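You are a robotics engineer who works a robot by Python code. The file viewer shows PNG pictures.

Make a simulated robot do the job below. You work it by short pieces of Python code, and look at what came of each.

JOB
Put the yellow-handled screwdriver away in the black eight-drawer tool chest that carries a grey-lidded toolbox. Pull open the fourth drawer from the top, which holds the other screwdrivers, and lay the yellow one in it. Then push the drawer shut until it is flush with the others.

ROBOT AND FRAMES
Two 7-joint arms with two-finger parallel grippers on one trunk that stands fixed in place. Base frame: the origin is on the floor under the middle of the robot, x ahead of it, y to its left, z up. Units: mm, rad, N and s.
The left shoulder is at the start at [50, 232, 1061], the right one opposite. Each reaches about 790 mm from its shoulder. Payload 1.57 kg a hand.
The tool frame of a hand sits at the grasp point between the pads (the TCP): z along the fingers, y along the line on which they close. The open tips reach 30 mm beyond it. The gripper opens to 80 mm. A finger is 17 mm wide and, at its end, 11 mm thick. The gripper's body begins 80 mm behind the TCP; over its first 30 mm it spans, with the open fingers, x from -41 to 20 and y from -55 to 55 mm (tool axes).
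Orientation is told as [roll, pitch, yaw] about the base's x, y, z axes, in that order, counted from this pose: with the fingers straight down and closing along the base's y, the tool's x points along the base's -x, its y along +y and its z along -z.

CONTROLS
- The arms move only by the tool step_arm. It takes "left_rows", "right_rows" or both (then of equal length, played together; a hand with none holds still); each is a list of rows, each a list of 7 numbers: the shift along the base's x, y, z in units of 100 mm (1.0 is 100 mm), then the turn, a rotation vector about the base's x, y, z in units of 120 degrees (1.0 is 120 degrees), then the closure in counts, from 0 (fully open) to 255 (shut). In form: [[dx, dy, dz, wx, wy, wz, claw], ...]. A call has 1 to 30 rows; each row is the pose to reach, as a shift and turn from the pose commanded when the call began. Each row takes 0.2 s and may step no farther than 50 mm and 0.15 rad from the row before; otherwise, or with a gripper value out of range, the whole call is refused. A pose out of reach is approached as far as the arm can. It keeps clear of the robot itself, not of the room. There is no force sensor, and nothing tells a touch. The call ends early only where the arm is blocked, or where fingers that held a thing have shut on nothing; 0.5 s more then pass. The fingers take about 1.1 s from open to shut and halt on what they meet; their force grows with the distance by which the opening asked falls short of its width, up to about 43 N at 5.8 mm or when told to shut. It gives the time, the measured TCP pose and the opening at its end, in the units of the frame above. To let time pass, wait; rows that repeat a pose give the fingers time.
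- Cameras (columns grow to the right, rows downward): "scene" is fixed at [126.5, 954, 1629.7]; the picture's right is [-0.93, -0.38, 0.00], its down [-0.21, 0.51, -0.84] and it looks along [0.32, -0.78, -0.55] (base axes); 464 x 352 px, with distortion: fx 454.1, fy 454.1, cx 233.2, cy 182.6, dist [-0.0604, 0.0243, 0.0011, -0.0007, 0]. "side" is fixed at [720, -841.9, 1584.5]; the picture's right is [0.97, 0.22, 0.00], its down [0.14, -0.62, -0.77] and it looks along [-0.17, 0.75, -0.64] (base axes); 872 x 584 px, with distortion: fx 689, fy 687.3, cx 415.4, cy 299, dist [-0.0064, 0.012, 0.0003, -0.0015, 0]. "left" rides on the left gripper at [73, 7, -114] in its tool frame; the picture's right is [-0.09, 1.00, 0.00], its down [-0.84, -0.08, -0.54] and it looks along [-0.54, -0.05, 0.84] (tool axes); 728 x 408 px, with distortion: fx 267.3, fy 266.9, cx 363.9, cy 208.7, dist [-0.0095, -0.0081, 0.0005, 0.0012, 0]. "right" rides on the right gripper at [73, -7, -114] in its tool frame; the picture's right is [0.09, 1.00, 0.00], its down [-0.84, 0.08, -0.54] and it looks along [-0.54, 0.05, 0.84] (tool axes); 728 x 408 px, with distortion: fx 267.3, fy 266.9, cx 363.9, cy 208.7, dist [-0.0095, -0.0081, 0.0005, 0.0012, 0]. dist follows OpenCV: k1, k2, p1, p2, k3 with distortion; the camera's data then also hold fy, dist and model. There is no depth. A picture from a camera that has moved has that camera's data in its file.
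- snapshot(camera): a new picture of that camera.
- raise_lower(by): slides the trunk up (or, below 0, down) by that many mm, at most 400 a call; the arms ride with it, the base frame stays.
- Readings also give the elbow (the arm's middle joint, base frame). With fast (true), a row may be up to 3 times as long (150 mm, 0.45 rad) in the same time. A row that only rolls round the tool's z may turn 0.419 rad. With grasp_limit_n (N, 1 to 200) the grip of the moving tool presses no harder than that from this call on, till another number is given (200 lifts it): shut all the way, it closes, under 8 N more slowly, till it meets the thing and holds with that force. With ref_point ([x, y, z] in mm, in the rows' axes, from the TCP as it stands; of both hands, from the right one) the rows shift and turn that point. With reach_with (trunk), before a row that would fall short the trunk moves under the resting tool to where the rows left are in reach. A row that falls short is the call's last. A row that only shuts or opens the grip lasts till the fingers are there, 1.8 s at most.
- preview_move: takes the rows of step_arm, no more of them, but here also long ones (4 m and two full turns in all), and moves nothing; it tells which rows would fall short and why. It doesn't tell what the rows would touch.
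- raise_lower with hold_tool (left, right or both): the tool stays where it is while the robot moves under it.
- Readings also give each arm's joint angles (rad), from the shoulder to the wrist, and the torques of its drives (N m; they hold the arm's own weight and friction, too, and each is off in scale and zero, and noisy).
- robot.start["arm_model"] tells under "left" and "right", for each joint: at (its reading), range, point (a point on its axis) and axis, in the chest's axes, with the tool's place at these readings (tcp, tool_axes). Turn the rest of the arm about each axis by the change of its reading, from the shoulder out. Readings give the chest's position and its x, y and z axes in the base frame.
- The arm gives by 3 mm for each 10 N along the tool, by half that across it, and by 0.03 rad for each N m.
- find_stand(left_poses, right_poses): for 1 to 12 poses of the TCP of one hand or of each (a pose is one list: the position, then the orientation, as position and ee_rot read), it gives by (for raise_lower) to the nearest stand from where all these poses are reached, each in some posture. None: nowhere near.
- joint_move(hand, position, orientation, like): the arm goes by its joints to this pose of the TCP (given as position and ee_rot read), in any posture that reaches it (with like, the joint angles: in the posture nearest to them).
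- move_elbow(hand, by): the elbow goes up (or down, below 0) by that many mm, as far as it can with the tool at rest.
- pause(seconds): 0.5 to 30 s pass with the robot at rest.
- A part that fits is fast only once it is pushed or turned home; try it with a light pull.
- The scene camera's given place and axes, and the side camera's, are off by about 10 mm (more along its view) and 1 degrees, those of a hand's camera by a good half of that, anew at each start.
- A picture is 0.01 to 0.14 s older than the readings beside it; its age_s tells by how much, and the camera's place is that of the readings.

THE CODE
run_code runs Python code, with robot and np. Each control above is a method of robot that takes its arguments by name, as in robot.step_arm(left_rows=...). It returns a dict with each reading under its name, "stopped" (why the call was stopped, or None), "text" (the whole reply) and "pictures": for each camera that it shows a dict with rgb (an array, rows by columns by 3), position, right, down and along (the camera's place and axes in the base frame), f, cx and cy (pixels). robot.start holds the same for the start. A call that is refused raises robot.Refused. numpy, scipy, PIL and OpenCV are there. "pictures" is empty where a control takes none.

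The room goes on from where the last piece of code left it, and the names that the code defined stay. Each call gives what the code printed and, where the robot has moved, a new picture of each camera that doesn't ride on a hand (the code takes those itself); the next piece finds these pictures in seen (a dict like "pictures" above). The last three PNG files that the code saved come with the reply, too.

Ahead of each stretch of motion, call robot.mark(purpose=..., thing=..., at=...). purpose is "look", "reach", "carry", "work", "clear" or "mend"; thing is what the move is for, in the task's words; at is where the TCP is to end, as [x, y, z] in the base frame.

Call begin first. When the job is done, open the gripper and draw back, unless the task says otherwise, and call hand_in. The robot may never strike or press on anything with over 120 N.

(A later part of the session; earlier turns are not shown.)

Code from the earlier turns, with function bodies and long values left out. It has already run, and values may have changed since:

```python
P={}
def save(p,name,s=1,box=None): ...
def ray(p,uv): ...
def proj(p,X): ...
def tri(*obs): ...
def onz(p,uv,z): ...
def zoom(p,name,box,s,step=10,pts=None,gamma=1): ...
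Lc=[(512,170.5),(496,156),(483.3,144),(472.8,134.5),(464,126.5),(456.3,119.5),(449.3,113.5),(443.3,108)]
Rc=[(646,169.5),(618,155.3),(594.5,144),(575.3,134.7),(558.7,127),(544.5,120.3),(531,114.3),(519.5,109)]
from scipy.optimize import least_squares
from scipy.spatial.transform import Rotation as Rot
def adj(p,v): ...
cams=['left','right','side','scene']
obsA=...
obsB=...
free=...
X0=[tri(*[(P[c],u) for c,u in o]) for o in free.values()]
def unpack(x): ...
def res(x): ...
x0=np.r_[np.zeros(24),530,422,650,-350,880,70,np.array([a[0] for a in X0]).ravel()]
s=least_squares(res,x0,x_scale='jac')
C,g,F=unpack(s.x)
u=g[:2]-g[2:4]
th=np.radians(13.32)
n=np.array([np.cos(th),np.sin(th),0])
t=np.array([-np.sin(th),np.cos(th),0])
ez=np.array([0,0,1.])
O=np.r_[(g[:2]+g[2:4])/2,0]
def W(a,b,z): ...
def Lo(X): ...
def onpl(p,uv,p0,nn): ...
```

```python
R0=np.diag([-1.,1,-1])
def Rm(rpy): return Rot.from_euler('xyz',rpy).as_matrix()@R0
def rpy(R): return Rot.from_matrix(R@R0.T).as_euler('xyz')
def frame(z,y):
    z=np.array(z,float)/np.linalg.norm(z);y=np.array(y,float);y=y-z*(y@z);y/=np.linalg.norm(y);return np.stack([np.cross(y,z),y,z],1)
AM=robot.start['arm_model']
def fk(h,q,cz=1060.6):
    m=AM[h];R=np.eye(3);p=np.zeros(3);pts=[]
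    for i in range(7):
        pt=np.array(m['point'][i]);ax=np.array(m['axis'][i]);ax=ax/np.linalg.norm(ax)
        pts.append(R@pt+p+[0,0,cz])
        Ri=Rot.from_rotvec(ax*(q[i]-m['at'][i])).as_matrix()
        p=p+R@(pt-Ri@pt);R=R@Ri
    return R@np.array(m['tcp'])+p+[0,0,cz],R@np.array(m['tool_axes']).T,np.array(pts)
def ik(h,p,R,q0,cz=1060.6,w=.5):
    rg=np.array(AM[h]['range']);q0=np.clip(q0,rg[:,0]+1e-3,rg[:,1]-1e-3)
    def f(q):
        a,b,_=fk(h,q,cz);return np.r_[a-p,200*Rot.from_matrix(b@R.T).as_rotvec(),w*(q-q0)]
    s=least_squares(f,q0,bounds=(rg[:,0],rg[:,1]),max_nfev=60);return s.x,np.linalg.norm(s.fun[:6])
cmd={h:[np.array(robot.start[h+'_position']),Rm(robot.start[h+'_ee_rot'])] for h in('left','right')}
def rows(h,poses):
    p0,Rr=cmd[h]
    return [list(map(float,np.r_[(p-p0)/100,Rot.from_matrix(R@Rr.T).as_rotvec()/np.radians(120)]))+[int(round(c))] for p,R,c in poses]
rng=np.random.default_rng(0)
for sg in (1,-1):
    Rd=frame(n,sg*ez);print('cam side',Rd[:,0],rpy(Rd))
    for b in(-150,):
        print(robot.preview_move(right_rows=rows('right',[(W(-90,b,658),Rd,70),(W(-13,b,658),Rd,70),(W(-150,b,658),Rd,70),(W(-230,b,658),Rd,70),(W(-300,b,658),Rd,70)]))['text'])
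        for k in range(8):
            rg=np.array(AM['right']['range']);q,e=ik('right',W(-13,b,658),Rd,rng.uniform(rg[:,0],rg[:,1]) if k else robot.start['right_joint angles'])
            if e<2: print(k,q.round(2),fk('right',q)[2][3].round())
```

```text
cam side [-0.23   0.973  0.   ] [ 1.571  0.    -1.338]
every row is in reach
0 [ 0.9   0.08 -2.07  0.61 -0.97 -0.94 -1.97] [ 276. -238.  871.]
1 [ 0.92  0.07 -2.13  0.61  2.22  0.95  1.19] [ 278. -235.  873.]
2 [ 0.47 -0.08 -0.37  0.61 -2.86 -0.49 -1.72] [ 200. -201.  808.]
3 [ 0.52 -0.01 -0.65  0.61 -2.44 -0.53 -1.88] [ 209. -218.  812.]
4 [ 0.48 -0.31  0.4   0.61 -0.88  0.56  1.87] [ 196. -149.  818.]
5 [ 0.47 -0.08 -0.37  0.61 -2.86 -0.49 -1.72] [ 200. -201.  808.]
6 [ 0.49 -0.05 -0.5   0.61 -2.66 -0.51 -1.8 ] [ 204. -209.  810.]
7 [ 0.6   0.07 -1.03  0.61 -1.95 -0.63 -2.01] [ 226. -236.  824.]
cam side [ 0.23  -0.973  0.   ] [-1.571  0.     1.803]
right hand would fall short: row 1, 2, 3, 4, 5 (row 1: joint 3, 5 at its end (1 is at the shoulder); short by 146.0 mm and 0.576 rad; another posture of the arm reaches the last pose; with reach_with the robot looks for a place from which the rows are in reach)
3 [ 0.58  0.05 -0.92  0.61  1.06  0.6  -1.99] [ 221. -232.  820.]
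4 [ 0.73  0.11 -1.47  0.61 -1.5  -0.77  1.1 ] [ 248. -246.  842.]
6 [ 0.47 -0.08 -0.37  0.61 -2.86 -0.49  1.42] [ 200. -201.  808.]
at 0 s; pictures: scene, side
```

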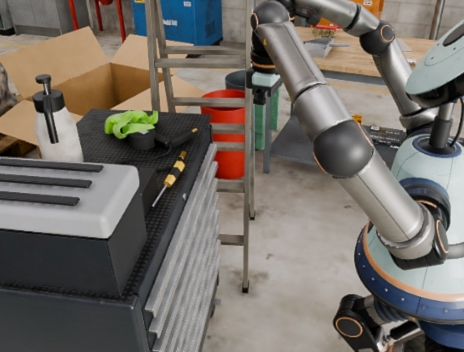

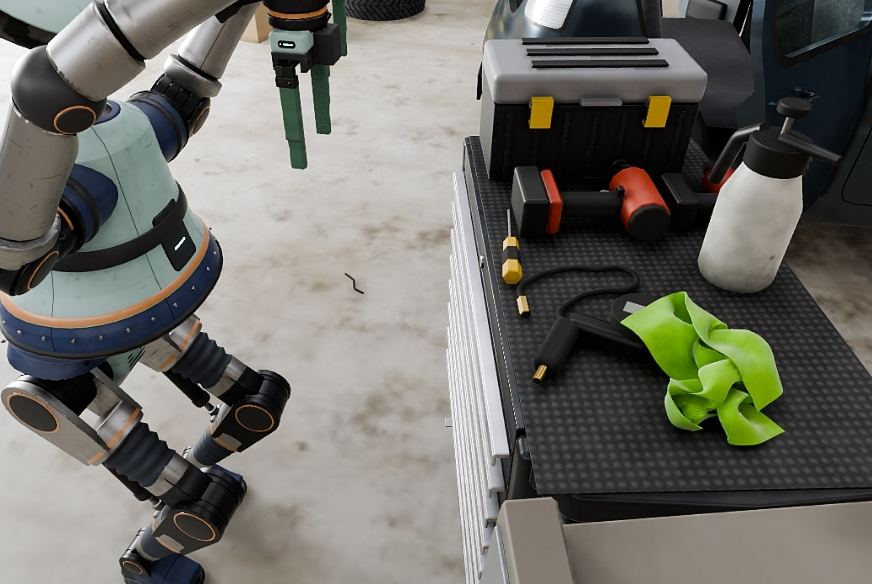

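```python
from scipy.spatial.transform import Slerp
from scipy.interpolate import CubicSpline, PchipInterpolator
Rd=frame(n,ez)
sd=F[0]-F[5];sd[2]=0;sd/=np.linalg.norm(sd);sn=np.cross(sd,ez);hc=(F[4]+F[5])/2;print(sd,sn,hc)
def Rpick(roll,tilt,sg,d=None):
    d=sd if d is None else d;nn=np.cross(d,ez)
    r,tl=np.radians([roll,tilt]);z=np.cos(tl)*(np.sin(r)*nn-np.cos(r)*ez)-np.sin(tl)*d
    return frame(z,sg*(np.cos(r)*nn+np.sin(r)*ez))
for sg in(1,-1):
  for roll,tilt in[(16,25),(19,25),(22,25),(22,15),(25,15),(28,10),(30,0)]:
    R=Rpick(roll,tilt,sg);p=hc-R[:,2]*25;w=p-210*R[:,2]
    print(sg,roll,tilt,R[:,0].round(2),np.linalg.norm(w-[50,232,1061]).round(),np.linalg.norm((w-[50,232,1061])[:2]).round(),robot.preview_move(left_rows=rows('left',[(p-R[:,2]*70,R,100),(p,R,100)]))['text'][:230])
def path(h,keys,N,ease=True):
    # keys: list of (p,R,claw); smooth path from the commanded pose
    ks=[(cmd[h][0],cmd[h][1],claw[h])]+list(keys)
    d=[max(np.linalg.norm(b[0]-a[0])/50,Rot.from_matrix(b[1]@a[1].T).magnitude()/.15,1e-3) for a,b in zip(ks,ks[1:])]
    s=np.r_[0,np.cumsum(d)];s/=s[-1]
    ps=PchipInterpolator(s,np.array([k[0] for k in ks]));sl=Slerp(s,Rot.from_matrix([k[1] for k in ks]))
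    v=np.minimum(1,np.minimum(np.arange(1,N+1),np.arange(N,0,-1))/3.) if ease else np.ones(N)
    u=np.clip(np.cumsum(v)/v.sum(),0,1)
    return [(ps(x),sl(x).as_matrix(),np.interp(x,s,[k[2] for k in ks])) for x in u]
claw={'left':0,'right':0}
pr=path('right',[(W(-110,-150,658),Rd,65)],22)
print(robot.preview_move(right_rows=rows('right',pr))['text'])
for p,R,c in pr[::2]: print(Lo(p),Lo(p-210*R[:,2]),(p-210*R[:,2]).round())
```

```text
[-0.121  0.993  0.   ] [ 0.993  0.121 -0.   ] [682.646  37.554 957.075]
1 16 25 [ 0.01  0.91 -0.41] 581.0 572.0 every row is in reach
1 19 25 [ 0.03  0.92 -0.4 ] 570.0 562.0 every row is in reach
1 22 25 [ 0.05  0.92 -0.39] 560.0 552.0 every row is in reach
1 22 15 [-0.02  0.97 -0.24] 570.0 560.0 every row is in reach
1 25 15 [-0.01  0.97 -0.23] 559.0 550.0 every row is in reach
1 28 10 [-0.04  0.99 -0.15] 555.0 546.0 every row is in reach
1 30 0 [-0.12  0.99  0.  ] 565.0 557.0 every row is in reach
-1 16 25 [-0.01 -0.91  0.41] 581.0 572.0 every row is in reach
-1 19 25 [-0.03 -0.92  0.4 ] 570.0 562.0 every row is in reach
-1 22 25 [-0.05 -0.92  0.39] 560.0 552.0 every row is in reach
-1 22 15 [ 0.02 -0.97  0.24] 570.0 560.0 every row is in reach
-1 25 15 [ 0.01 -0.97  0.23] 559.0 550.0 every row is in reach
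-1 28 10 [ 0.04 -0.99  0.15] 555.0 546.0 every row is in reach
-1 30 0 [ 0.12 -0.99  0.  ] 565.0 557.0 every row is in reach
every row is in reach
[-211.5 -151.7 1217.4] [-216.4 -155.4 1427.3] [ 440. -132. 1427.]
[-202.9 -151.6 1170. ] [-231.6 -171.9 1377. ] [ 429. -151. 1377.]
[-192.6 -151.4 1113.1] [-250.9 -188.2 1311.5] [ 414. -172. 1311.]
[-182.3 -151.2 1056.2] [-270.2 -200.4 1240.5] [ 398. -188. 1241.]
[-171.9 -151.   999.3] [-288.3 -207.7 1164.7] [ 382. -199. 1165.]
[-161.6 -150.9  942.4] [-304.2 -210.1 1084.8] [ 367. -205. 1085.]
[-151.3 -150.7  885.6] [-316.9 -207.3 1001.7] [ 354. -205. 1002.]
[-141.  -150.5  828.7] [-325.4 -199.6  916.3] [ 344. -200.  916.]
[-130.6 -150.3  771.8] [-329.1 -187.1  829.8] [ 337. -188.  830.]
[-120.3 -150.2  714.9] [-327.4 -170.4  743.3] [ 335. -172.  743.]
[-111.7 -150.   667.5] [-321.6 -153.6  672.1] [ 337. -154.  672.]
at 0 s; pictures: scene, side
```

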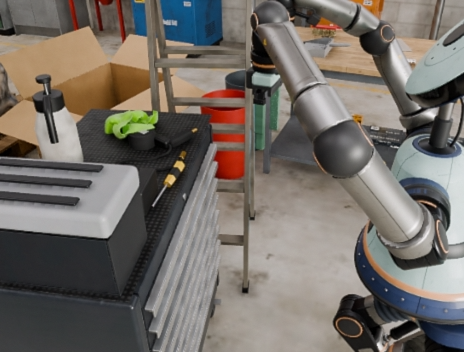

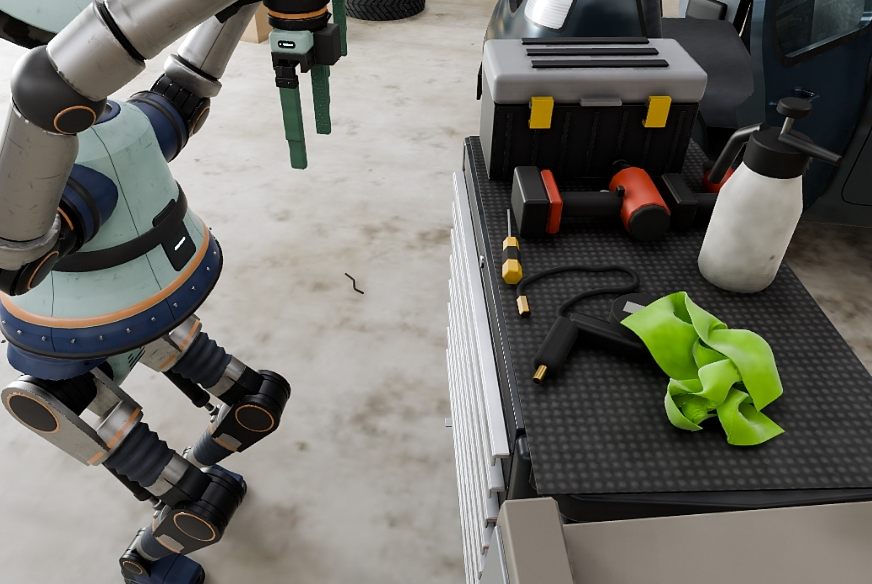

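```python
def go(left=None,right=None,**kw):
    a={}
    if left: a['left_rows']=rows('left',left)
    if right: a['right_rows']=rows('right',right)
    r=robot.step_arm(**a,**kw)
    for h,ps in(('left',left),('right',right)):
        if ps:
            claw[h]=ps[-1][2]
            cmd[h]=[ps[-1][0],ps[-1][1]] if not r['stopped'] else [np.array(r[h+'_position']),Rm(r[h+'_ee_rot'])]
    print(r['text']);return r
def snap(c): return robot.snapshot(camera=c)['pictures'][c]
tg=W(-90,-150,658)
robot.mark(purpose='reach',thing='fourth drawer from the top',at=tg.tolist())
r=go(right=path('right',[(tg,Rd,65)],20))
print(tg,rpy(Rd))
R1=snap('right');save(R1,'a.png',2)
```

```text
time_s: 5.5
left_position: [375.2, 165.1, 1216.2]
left_ee_rot: [-0.003, 0.0, 0.0]
left_width: 80.2
left_joint angles: [2.597, 0.449, -1.892, 1.244, 2.403, -2.009, 0.836]
left_joint torques: [7.44, 0.14, 2.9, -3.19, 0.17, -0.11, -0.13]
left_elbow: [196.5, 341.7, 1290.8]
right_position: [561.0, -97.5, 656.6]
right_ee_rot: [1.571, -0.002, -1.338]
right_width: 59.7
right_joint angles: [0.178, 0.093, -0.503, 1.1, -2.454, -0.4, -2.046]
right_joint torques: [6.59, -1.07, 1.9, 5.34, -0.06, -0.64, 0.08]
right_elbow: [119.2, -249.0, 774.4]
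right joints allow a turn about the tool's z of: [5.236, -1.222]
trunk travel left (down, up): [-229.0, 213.0]
chest position: [-0.3, -0.7, 1060.5]
chest axes: [[1.0, 0.0, 0.0], [0.0, 1.0, 0.0], [0.0, 0.0, 1.0]]
[561.425 -97.314 658.   ] [ 1.571  0.    -1.338]
at 6 s; pictures: scene, side, a.png
```

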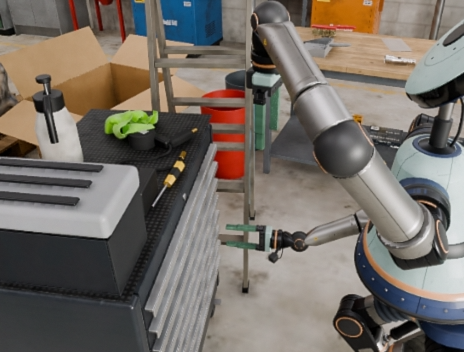

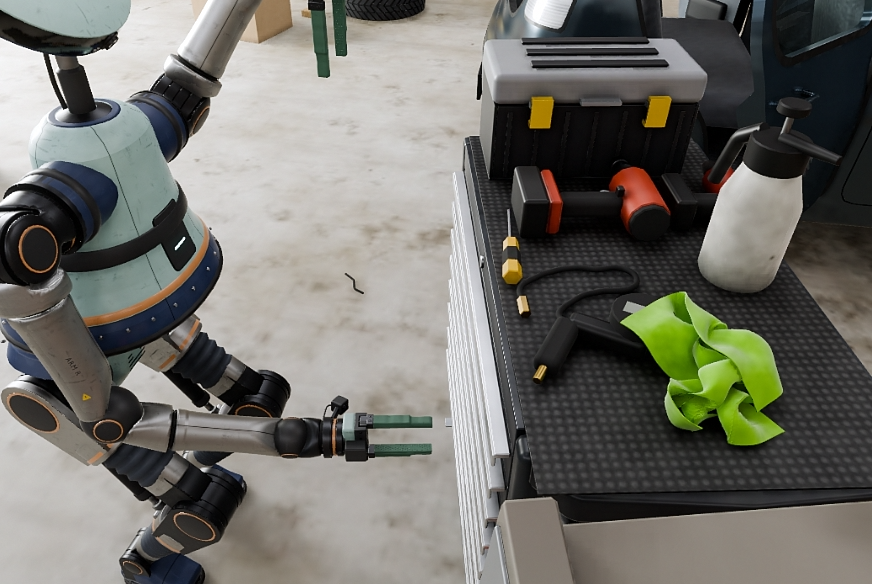

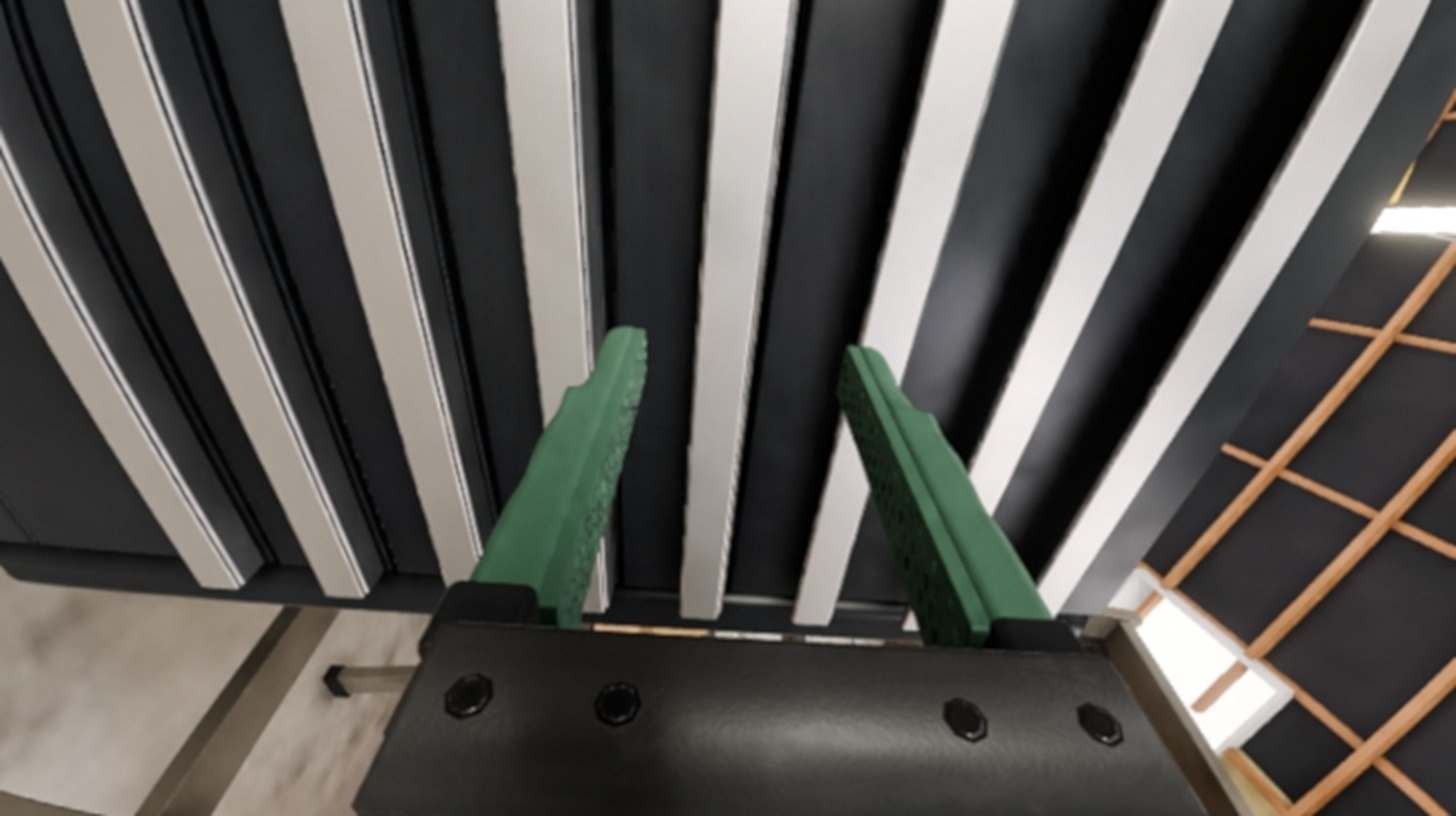

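```python
from scipy.ndimage import map_coordinates, gaussian_filter
S1=dict(seen);r1=r
def handadj(p,Rt,v0):
    M=Rt@R0.T
    return adj(p,np.r_[M@v0[:3],M@v0[3:]])
Rt1=Rm(r1['right_ee_rot'])
c1=handadj(R1,Rt1,s.x[6:12])
pts=[W(0,b,g[4]-i*g[5]-dz) for i in range(8) for dz in(0,22) for b in(-364,-250,-150,-100)]
tips=[np.array(r1['right_position'])+Rt1@[x,y,30] for x in(-8.5,8.5) for y in(-29.85,29.85,-40.85,40.85)]
zoom(c1,'a.png',(0,0,728,408),2,step=50,pts=np.array(pts+tips))
cs=adj(seen['side'],s.x[12:18]);zoom(cs,'b.png',(390,390,480,480),10,pts=np.array(tips))
zoom(c1,'c.png',(280,150,460,230),8,pts=np.array(tips))
```

```text
at 6 s; pictures: a.png, b.png, c.png
```

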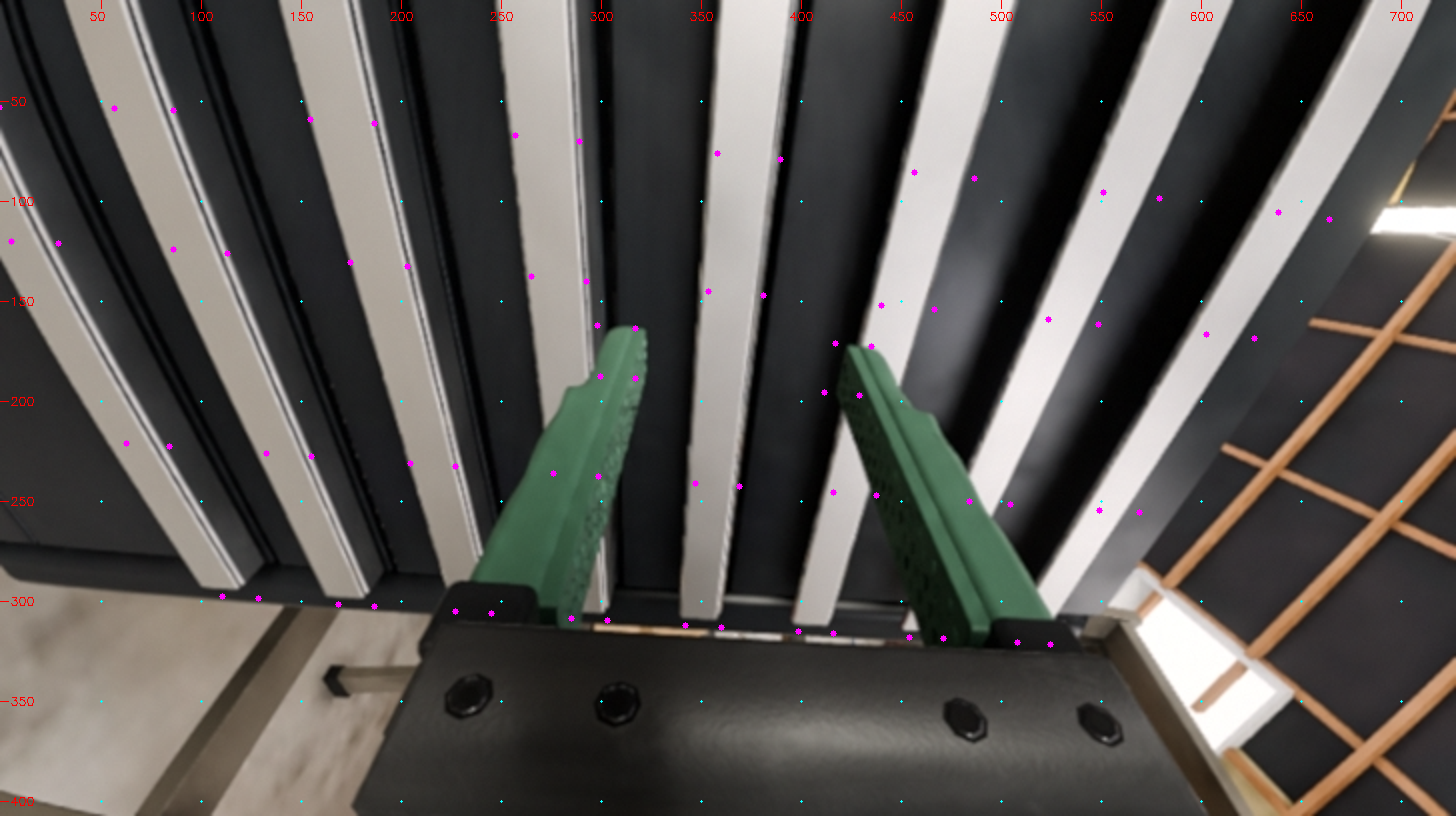

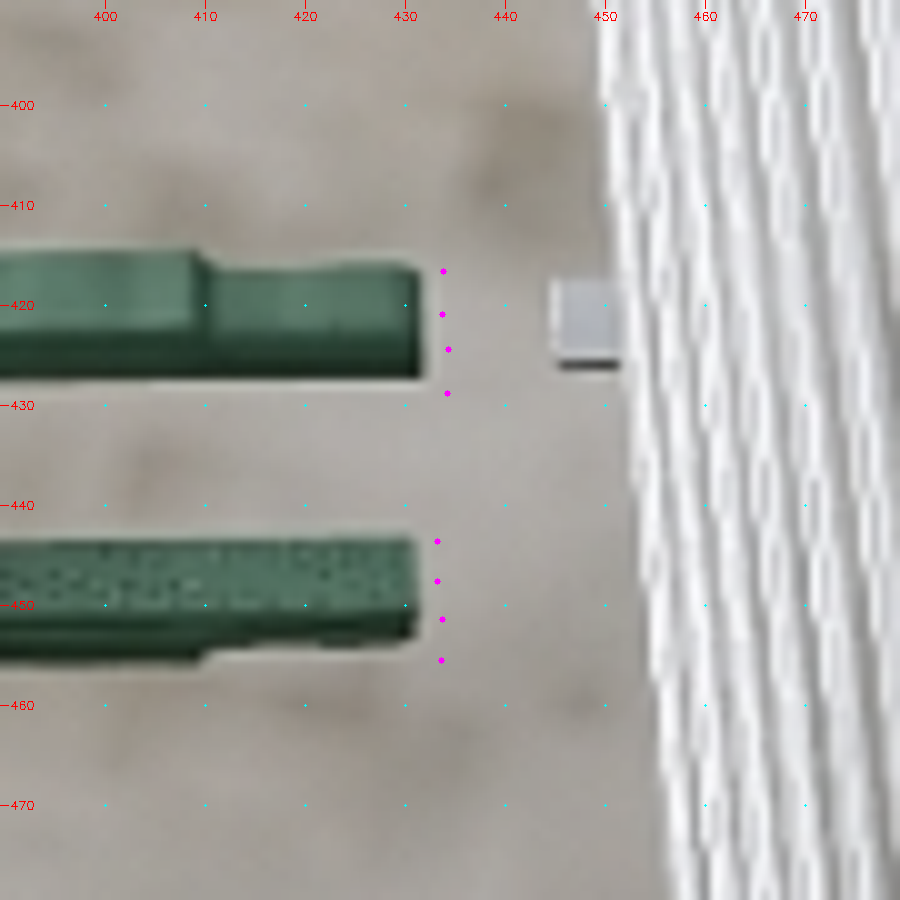

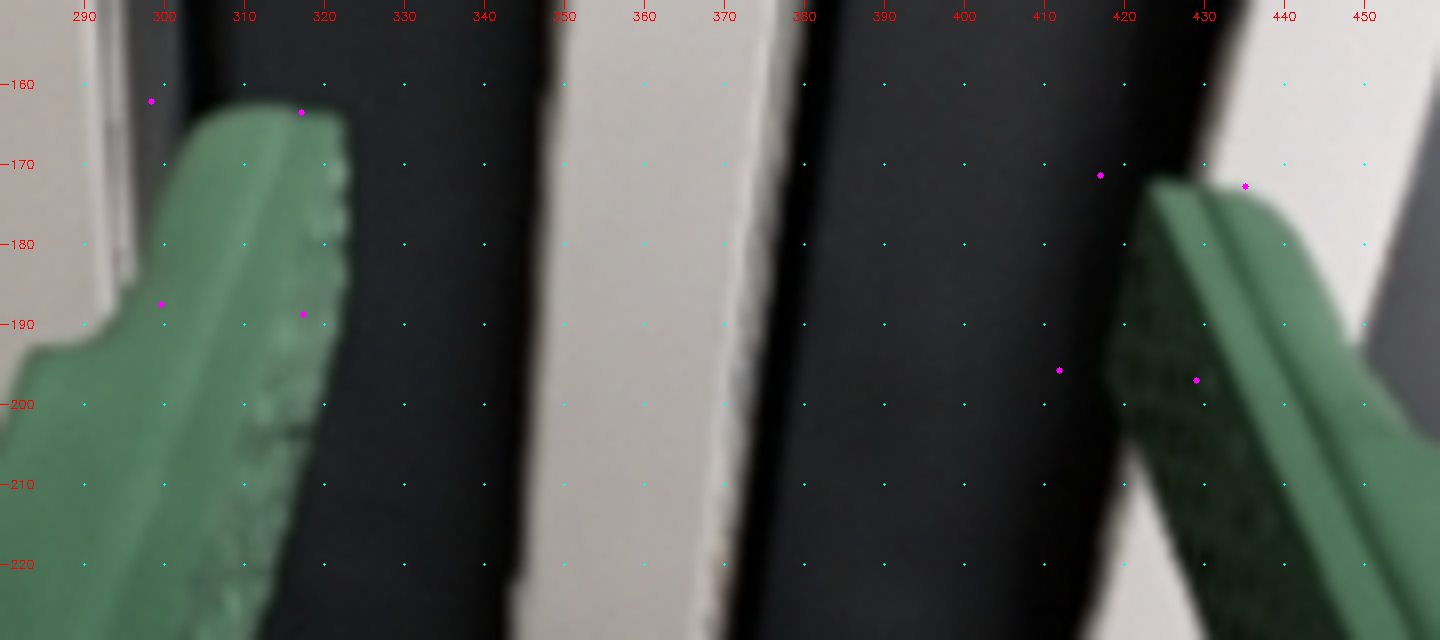

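```python
gr=gaussian_filter(np.asarray(R1['rgb']).astype(float).mean(2),.7)
edges=[]
for i in range(7):
    for b in(-90,-120,-150,-180,-220,-280,-330):
        uv=proj(c1,W(0,b,g[4]-i*g[5]-22))
        if b<-150 and i in(1,2,4): continue
        xs=np.arange(uv[0]-10,uv[0]+4,.1);v=map_coordinates(gr,[np.full_like(xs,uv[1]),xs],order=3)
        edges.append((i,(xs[np.argmax(np.gradient(v))],uv[1])))
pR0,RR0=np.array(robot.start['right_position']),Rm(robot.start['right_ee_rot'])
pL0,RL0=np.array(robot.start['left_position']),Rm(robot.start['left_ee_rot'])
pR1=np.array(r1['right_position'])
def res2(x):
    r=list(res(x[:-2]));C,g,F=unpack(x[:-2]);hh,tl=x[-2:]
    c=handadj(R1,Rt1,x[6:12]);A=np.r_[g[:2],0];B=np.r_[g[2:4],0];tt=(A-B)/np.linalg.norm(A-B);nn=np.cross(tt,ez)
    for i,uv in edges: r.append((onpl(c,uv,A,nn)[2]-(g[4]-i*g[5]-hh))/.8)
    for i,uv in[(3,(340,308.3)),(2,(396,311.3)),(6,(163,297.5)),(7,(100,292.7))]: r+=list(proj(c,B+ez*(g[4]-i*g[5]-hh))-uv)
    for q,uv in[((8.5,-29.85),(322.7,163.3)),((8.5,29.85),(423,171.5)),((-8.5,29.85),(417.3,196))]: r+=list(proj(c,pR1+Rt1@[*q,tl])-uv)
    for q,uv in[((-8.5,29.85),(431.8,427.4)),((8.5,-29.85),(431,443.4))]: r+=list(proj(C['side'],pR1+Rt1@[*q,tl])-uv)
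    for q,uv in[((8.5,40),(316.3,132.7)),((-8.5,40),(329,133.8))]: r+=list((proj(C['side'],pR0+RR0@[*q,tl])-uv)/1.5)
    for q,uv in[((8.5,40.1),(431.3,163)),((8.5,-40.1),(290,172.5))]: r+=list(proj(C['left'],pL0+RL0@[*q,tl])-uv)
    r.append((tl-30)/1)
    return np.array(r)
s2=least_squares(res2,np.r_[s.x,22,30],x_scale='jac');C,g,F=unpack(s2.x[:-2])
print(s2.cost,s2.x[:24].reshape(4,6),g,s2.x[-2:]);print(s2.fun[-32:].round(1))
print(Lo([*g[:2],0]),Lo([*g[2:4],0]),g[4]-3*g[5],g[4]-3*g[5]-s2.x[-2]/2)
u=g[:2]-g[2:4];print(np.linalg.norm(u),np.degrees(np.arctan2(-u[0],u[1])));print(dict(zip(free,F.round(1))))
print(np.sqrt(np.diag(np.linalg.inv(s2.jac.T@s2.jac)))[24:33])
```

```text
184.83229136634813 [[ 0.314 -1.72  -3.028  0.009 -0.002  0.015]
 [ 0.825 -6.828  3.914  0.01   0.005 -0.007]
 [-5.88   6.323 -5.45   0.001  0.001 -0.023]
 [-3.021 15.706  2.392  0.016 -0.01  -0.005]] [ 534.038  434.703  698.652 -278.606  873.692   70.76 ] [20.202 28.553]
[-2.2 -1.9 -1.6 -0.8 -0.6  0.6 -0.4  1.9 -0.7  0.2  1.1  4.   2.1 -0.4 -0.3  0.1 -1.1  0.4 -0.9  0.2  1.8 -0.   0.7 -1.  -0.2 -0.7 -0.1 -0.6 -0.6
 -0.3  0.6 -1.4]
[  5.9 374.    0. ] [   1.8 -358.     0. ] 661.4136670207286 651.3124358497026
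732.0565477596301 12.994950010896028
{'tip': array([667.6, 189.5, 947.5]), 'lock': array([635.5,  78.8, 910.8]), 'brass': array([ 741.6, -219.5,  957.9]), 'mat': array([ 754.3, -369.7,  935. ]), 'neck': array([678.8,  93.2, 951.1]), 'butt': array([690.3, -12. , 955.7])}
[1.381 1.661 1.029 1.028 1.572 0.281 1.541 1.552 1.885]
at 6 s; pictures: none, as the robot has not moved
```

```python
def res2(x):
    r=list(res(x[:-2]));C,g,F=unpack(x[:-2]);hh,tl=x[-2:]
    c=handadj(R1,Rt1,x[6:12]);A=np.r_[g[:2],0];B=np.r_[g[2:4],0];tt=(A-B)/np.linalg.norm(A-B);nn=np.cross(tt,ez)
    for i,uv in edges:
        if i<6: r.append((onpl(c,uv,A+nn*(1.5 if i<3 else 0),nn)[2]-(g[4]-i*g[5]-hh))/1.2)
    for i,uv in[(3,(340,308.3)),(2,(396,311.3))]: r+=list(proj(c,B+ez*(g[4]-i*g[5]-hh))-uv)
    for q,uv in[((8.5,-29.85),(322.7,163.3)),((8.5,29.85),(423,171.5)),((-8.5,29.85),(417.3,196))]: r+=list(proj(c,pR1+Rt1@[*q,tl])-uv)
    for q,uv in[((-8.5,29.85),(431.8,427.4)),((8.5,-29.85),(431,443.4))]: r+=list(proj(C['side'],pR1+Rt1@[*q,tl])-uv)
    for q,uv in[((8.5,40),(316.3,132.7)),((-8.5,40),(329,133.8))]: r+=list((proj(C['side'],pR0+RR0@[*q,tl])-uv)/1.5)
    for q,uv in[((8.5,40.1),(431.3,163)),((8.5,-40.1),(290,172.5))]: r+=list(proj(C['left'],pL0+RL0@[*q,tl])-uv)
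    r.append((tl-30)/1);r.append((hh-22)/.7)
    return np.array(r)
s2=least_squares(res2,np.r_[s.x,22,30],x_scale='jac');C,g,F=unpack(s2.x[:-2])
print(s2.cost,s2.x[:24].reshape(4,6),g,s2.x[-2:]);print(s2.fun[-54:].round(1))
print(Lo([*g[:2],0]),Lo([*g[2:4],0]),g[4]-3*g[5],g[4]-3*g[5]-s2.x[-2]/2)
u=g[:2]-g[2:4];print(np.linalg.norm(u),np.degrees(np.arctan2(-u[0],u[1])));print(dict(zip(free,F.round(1))))
```

```text
68.75221469465869 [[ 0.852 -0.512 -4.104 -0.    -0.002  0.013]
 [-0.794 -5.541  6.278  0.001  0.003 -0.008]
 [-2.187  1.85  -2.973  0.001  0.002 -0.021]
 [-0.713  7.958  0.735  0.013 -0.006 -0.002]] [ 532.846  427.374  699.428 -283.847  875.831   70.959] [22.172 28.466]
[ 0.1 -0.4 -0.8 -1.5 -1.  -2.3  8.4  0.3 -0.1 -0.2  0.3  0.2  0.1  0.6 -0.9 -0.5 -0.4 -0.7 -1.  -1.9  0.2  0.2 -0.1  0.6  0.7  0.6  0.4  0.6  0.5
 -0.   0.9  1.2  1.4  1.2  0.2  0.1 -0.9 -0.6 -0.5 -0.8  0.6  0.2  0.5 -0.9 -0.5 -0.3 -0.2 -0.2  0.3 -0.6 -0.5  0.4 -1.5  0.2]
[  3.1 367.2   0. ] [   1.3 -363.3    0. ] 662.9551452124001 651.8689055130642
730.4684642823705 13.18222706564594
{'tip': array([666.8, 186.2, 948.5]), 'lock': array([635.3,  75.3, 912. ]), 'brass': array([ 742.7, -223. ,  959. ]), 'mat': array([ 755.7, -374.6,  937.3]), 'neck': array([678.6,  90. , 952. ]), 'butt': array([690.4, -14.8, 956.5])}
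at 6 s; pictures: none, as the robot has not moved
```

```python
edges=[e for k,e in enumerate(edges) if k!=6]
s2=least_squares(res2,s2.x,x_scale='jac');C,g,F=unpack(s2.x[:-2]);V=s2.x[:24].reshape(4,6)
zc=g[4]-3*g[5]-s2.x[-2]/2
print(s2.cost,Lo([*g[:2],0]),Lo([*g[2:4],0]),zc,dict(zip(free,F.round(1))))
assert 650<zc<657
tg=W(-12,-150,zc+1)
robot.mark(purpose='reach',thing='fourth drawer from the top',at=tg.tolist())
r=go(right=path('right',[(tg,Rd,105)],6))
R2=snap('right');c2=handadj(R2,Rm(r['right_ee_rot']),V[1])
zoom(c2,'a.png',(250,100,500,320),5,pts=np.array([W(a,b,zc+d) for a,d in((2,-11),(2,11),(24,11)) for b in(-120,-141.5,-158.5,-200)]),gamma=.7)
zoom(adj(snap('side'),V[2]),'b.png',(410,380,520,480),9)
```

```text
19.7134357812079 [  1.6 367.8   0. ] [   3.8 -364.2    0. ] 652.1492112448298 {'tip': array([666.3, 187.6, 948.5]), 'lock': array([635.7,  75.9, 911.8]), 'brass': array([ 744.9, -221.5,  958. ]), 'mat': array([ 758.6, -374.6,  937.3]), 'neck': array([679. ,  91. , 951.8]), 'butt': array([691.2, -13.6, 956.3])}
time_s: 7.1
left_position: [375.2, 165.1, 1216.2]
left_ee_rot: [-0.003, 0.0, 0.0]
left_width: 80.2
left_joint angles: [2.597, 0.449, -1.892, 1.244, 2.403, -2.009, 0.836]
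left_joint torques: [7.3, 0.46, 2.81, -3.2, 0.15, -0.03, -0.09]
left_elbow: [196.5, 341.7, 1290.8]
right_position: [638.0, -79.2, 652.7]
right_ee_rot: [1.577, 0.0, -1.337]
right_width: 46.5
right_joint angles: [0.548, -0.028, -0.656, 0.524, -2.48, -0.579, -1.826]
right_joint torques: [10.05, -1.09, 1.96, 4.8, 0.04, -0.7, 0.07]
right_elbow: [216.4, -212.0, 816.6]
right joints allow a turn about the tool's z of: [4.887, -0.349]
trunk travel left (down, up): [-229.0, 213.0]
chest position: [-0.3, -0.7, 1060.6]
chest axes: [[1.0, 0.0, 0.0], [0.0, 1.0, 0.0], [0.0, 0.0, 1.0]]
at 7 s; pictures: scene, side, a.png, b.png
```

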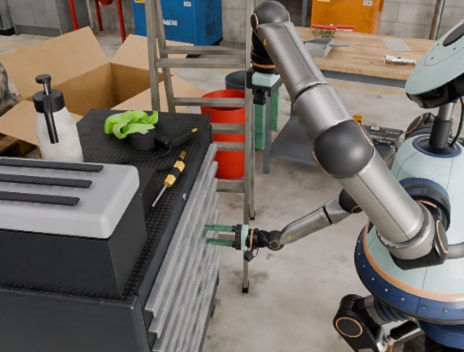

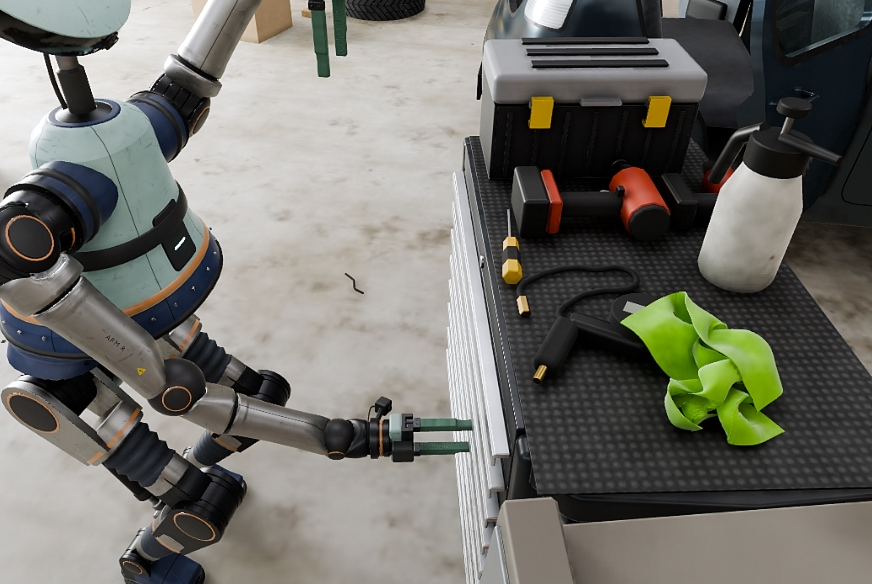

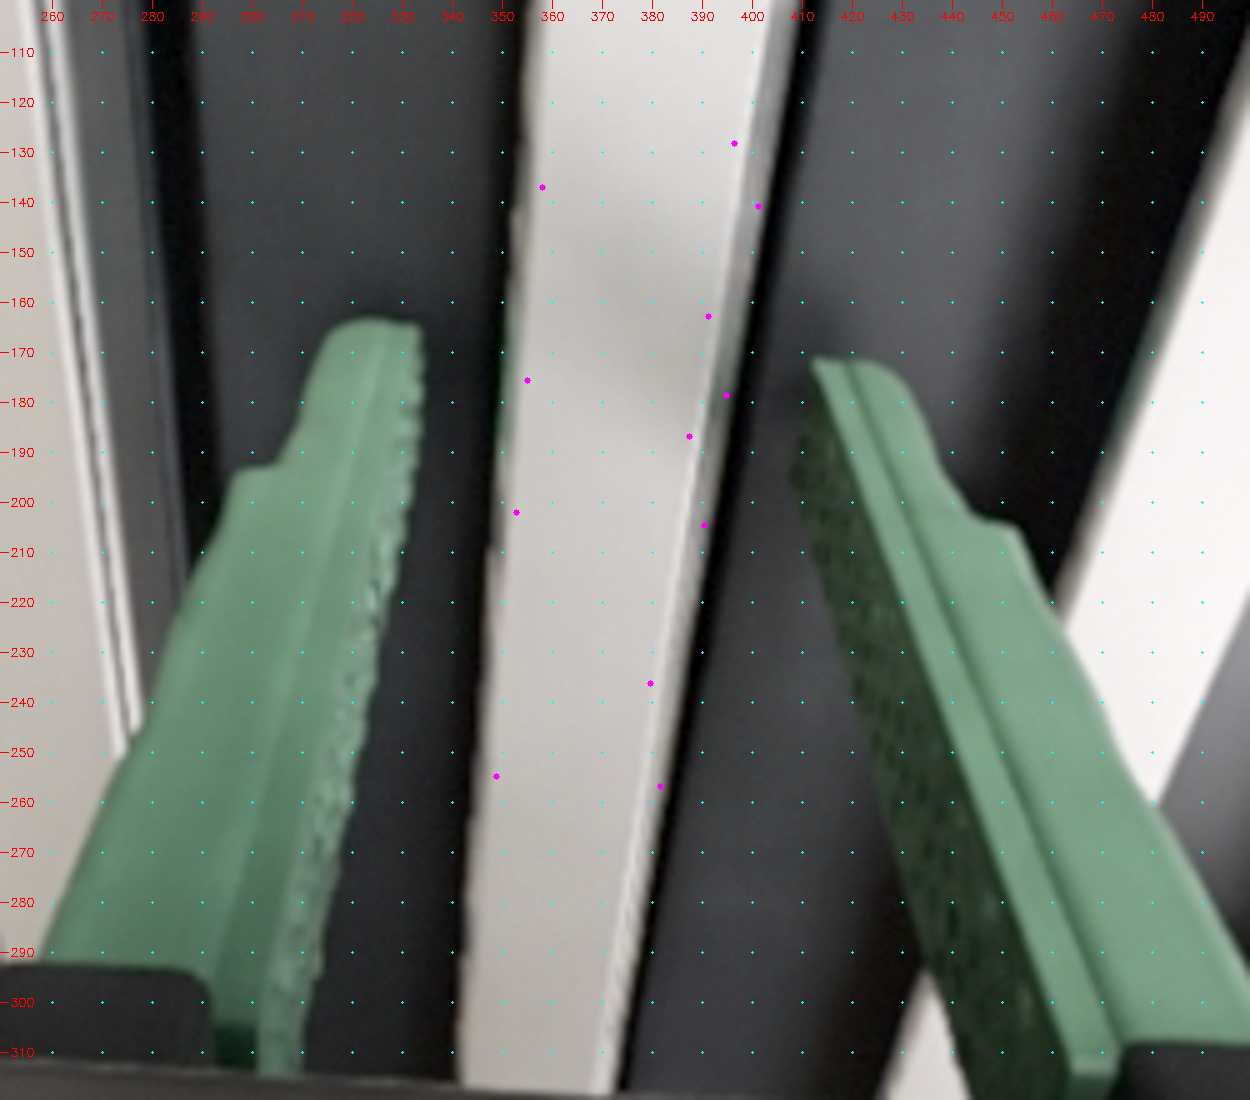

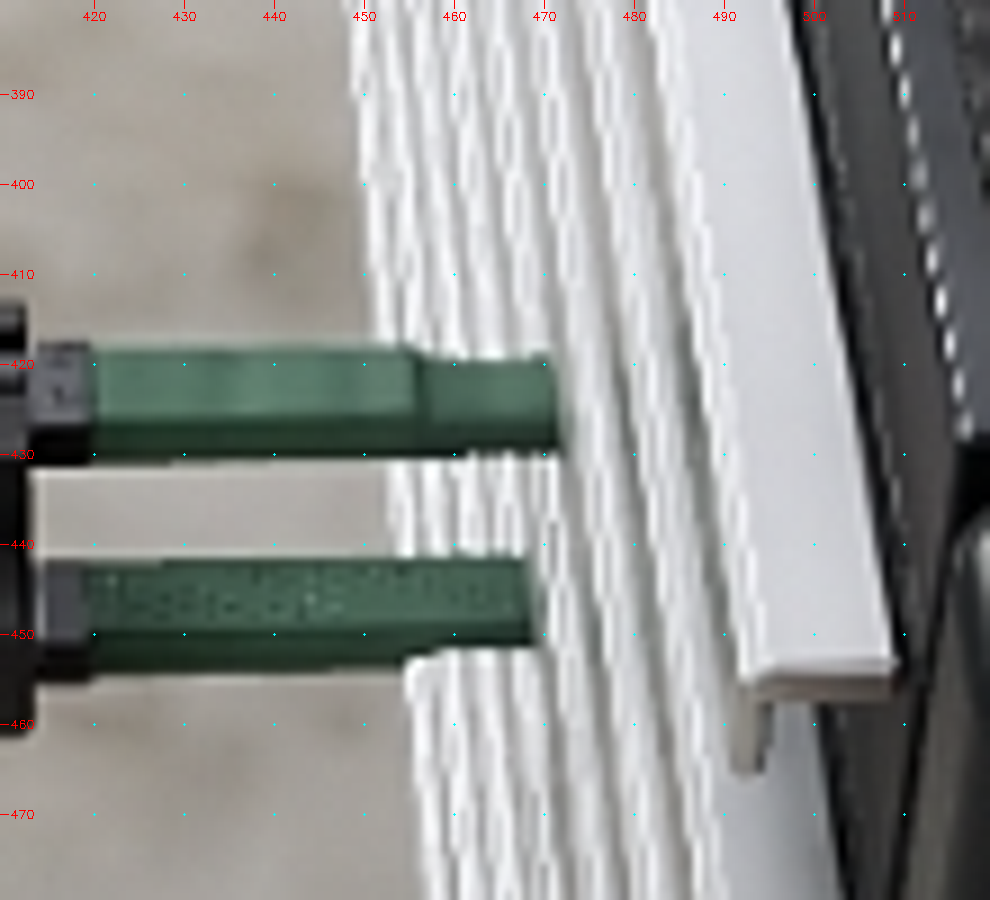

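```python
grip=cmd['right'][0].copy()
robot.mark(purpose='reach',thing='fourth drawer from the top',at=grip.tolist())
r=go(right=[(grip-ez*.7,Rd,255)]);rg0=r
grip=cmd['right'][0].copy()
Rclosed=snap('right');Sclosed=snap('side')
assert 17<r['right_width']<27
tg=grip-220*n
pr=path('right',[(tg,Rd,255)],14)
pv=robot.preview_move(right_rows=rows('right',pr))['text'];print(pv)
assert pv.startswith('every')
robot.mark(purpose='work',thing='fourth drawer from the top',at=tg.tolist())
r=go(right=pr);print(tg)
L3=snap('left');save(L3,'a.png',2);R3=snap('right');save(R3,'b.png',2)
```

```text
time_s: 8.1
left_position: [374.9, 165.2, 1216.3]
left_ee_rot: [-0.003, 0.0, 0.0]
left_width: 80.2
left_joint angles: [2.597, 0.449, -1.892, 1.244, 2.403, -2.009, 0.836]
left_joint torques: [7.58, 0.65, 2.86, -2.94, 0.13, -0.03, -0.1]
left_elbow: [196.5, 341.7, 1290.8]
right_position: [638.2, -79.5, 652.4]
right_ee_rot: [1.575, 0.0, -1.339]
right_width: 25.7
right_joint angles: [0.55, -0.03, -0.658, 0.517, -2.48, -0.581, -1.826]
right_joint torques: [9.29, -1.12, 1.45, 4.23, -0.02, -0.26, 0.11]
right_elbow: [218.2, -210.9, 818.7]
right joints allow a turn about the tool's z of: [4.887, -0.175]
trunk travel left (down, up): [-229.0, 213.0]
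chest position: [-0.5, -0.7, 1060.6]
chest axes: [[1.0, 0.0, 0.0003], [0.0, 1.0, -0.0001], [-0.0003, 0.0001, 1.0]]
every row is in reach
time_s: 11.2
left_position: [375.4, 165.0, 1216.1]
left_ee_rot: [-0.003, 0.0, 0.0]
left_width: 80.2
left_joint angles: [2.597, 0.449, -1.892, 1.244, 2.403, -2.009, 0.836]
left_joint torques: [7.65, 0.53, 2.91, -2.99, 0.13, -0.03, -0.09]
left_elbow: [196.5, 341.7, 1290.8]
right_position: [426.5, -130.6, 651.3]
right_ee_rot: [1.573, 0.001, -1.336]
right_width: 25.7
right_joint angles: [-0.248, 0.265, -0.492, 1.527, -2.403, -0.468, -2.142]
right_joint torques: [-0.43, 0.34, -0.07, 4.37, -0.29, -0.35, 0.09]
right_elbow: [-2.0, -298.9, 778.3]
right joints allow a turn about the tool's z of: [5.411, -1.047]
trunk travel left (down, up): [-229.0, 213.0]
chest position: [-0.2, -0.8, 1060.6]
chest axes: [[1.0, 0.0, -0.0002], [0.0, 1.0, 0.0001], [0.0002, -0.0001, 1.0]]
[ 423.245 -130.03   652.449]
at 11 s; pictures: scene, side, a.png, b.png
```

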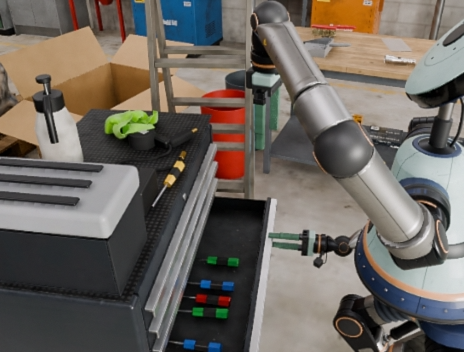

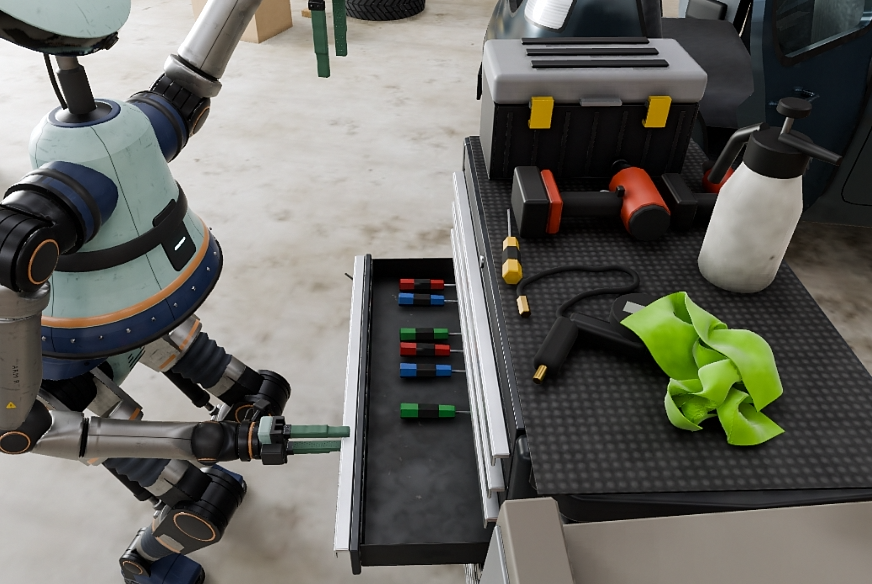

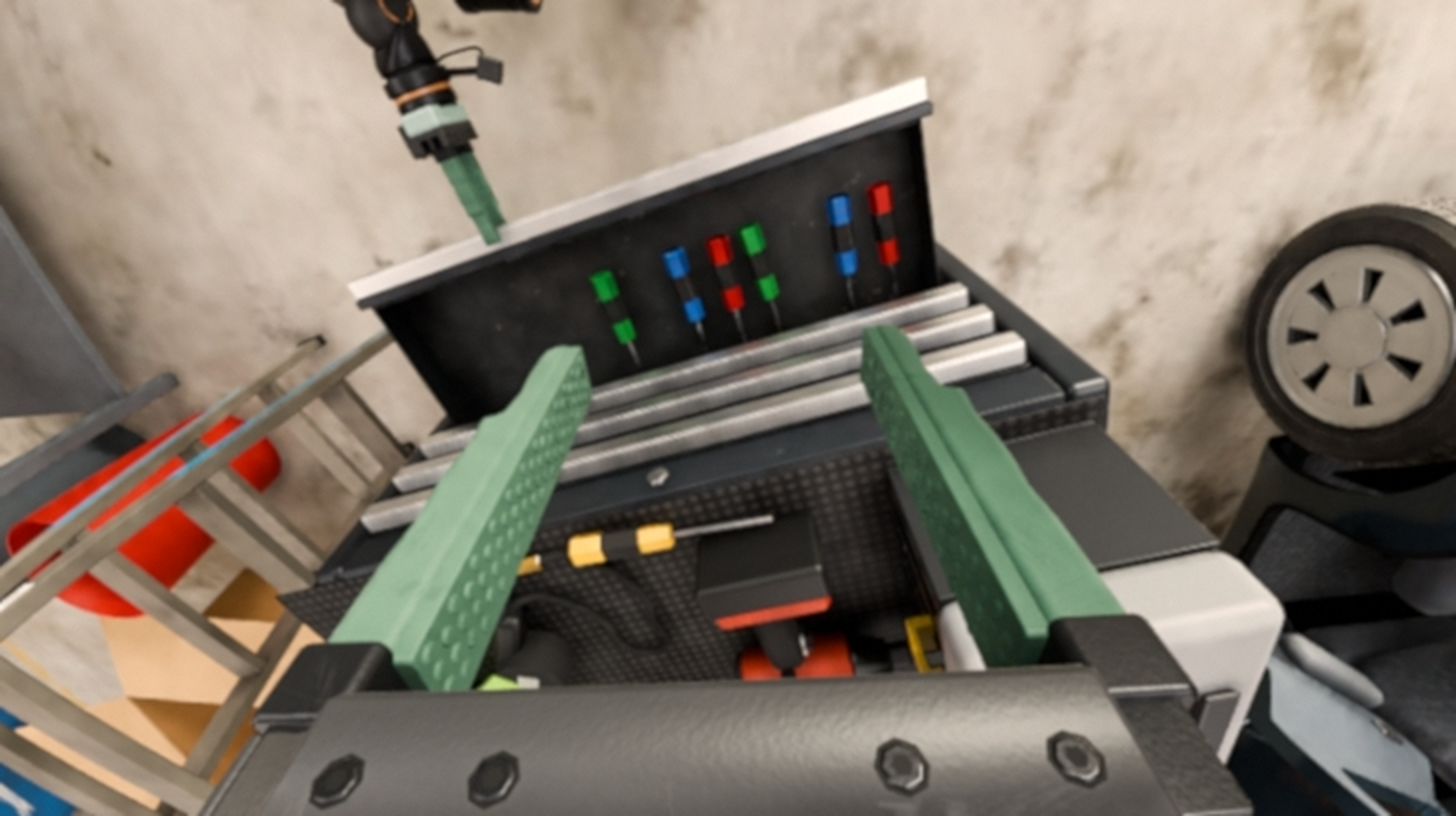

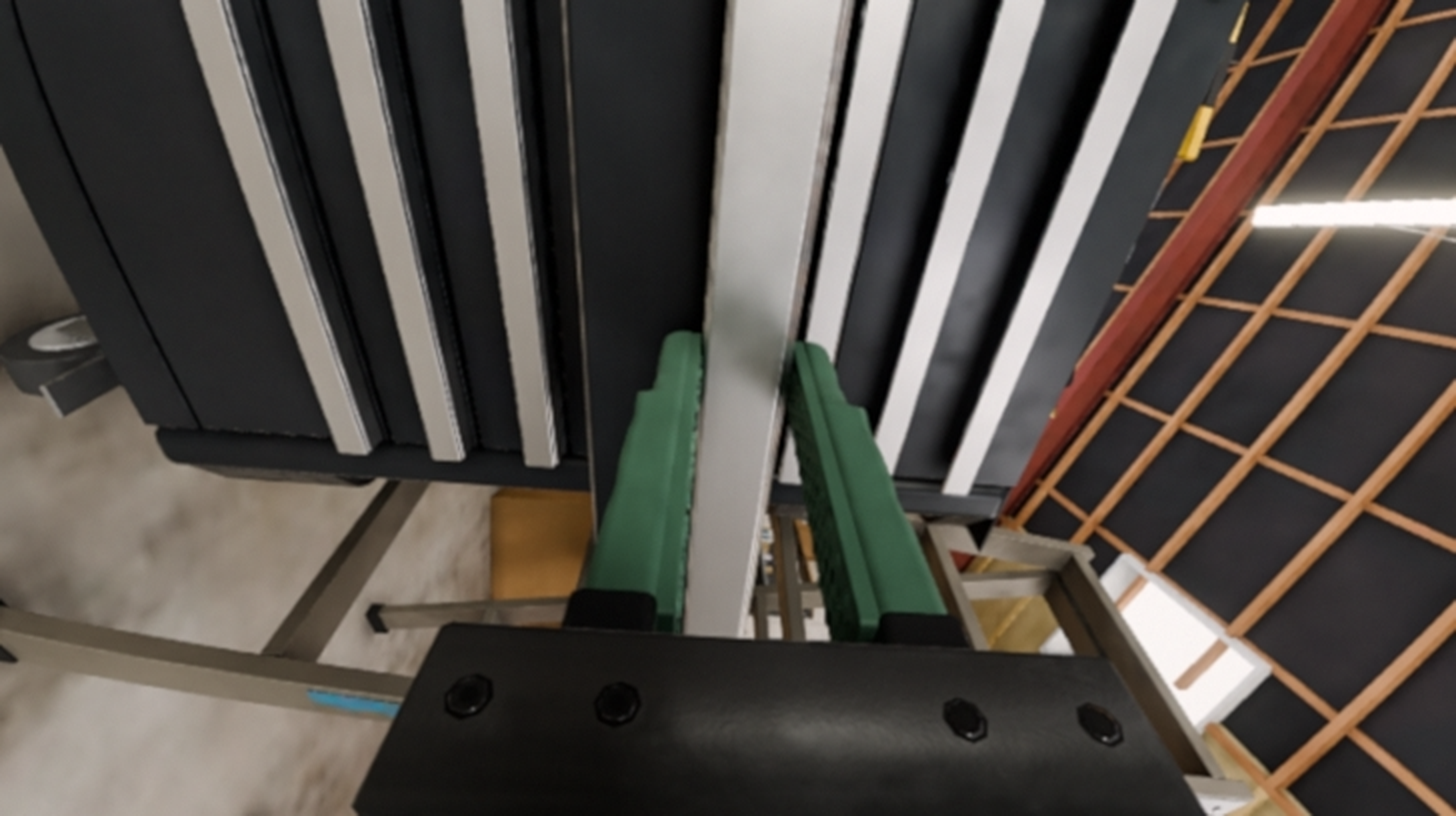

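```python
r3=r
cs=adj(snap('side'),V[2]);cc=adj(snap('scene'),V[3]);cl=handadj(L3,Rm(r['left_ee_rot']),V[0])
zoom(cs,'a.png',(320,240,520,584),4,step=20,gamma=.6)
zoom(cl,'b.png',(160,30,490,230),4,step=20,gamma=.6)
zoom(cc,'c.png',(150,185,300,352),6,gamma=.6)
```

```text
at 11 s; pictures: a.png, b.png, c.png
```

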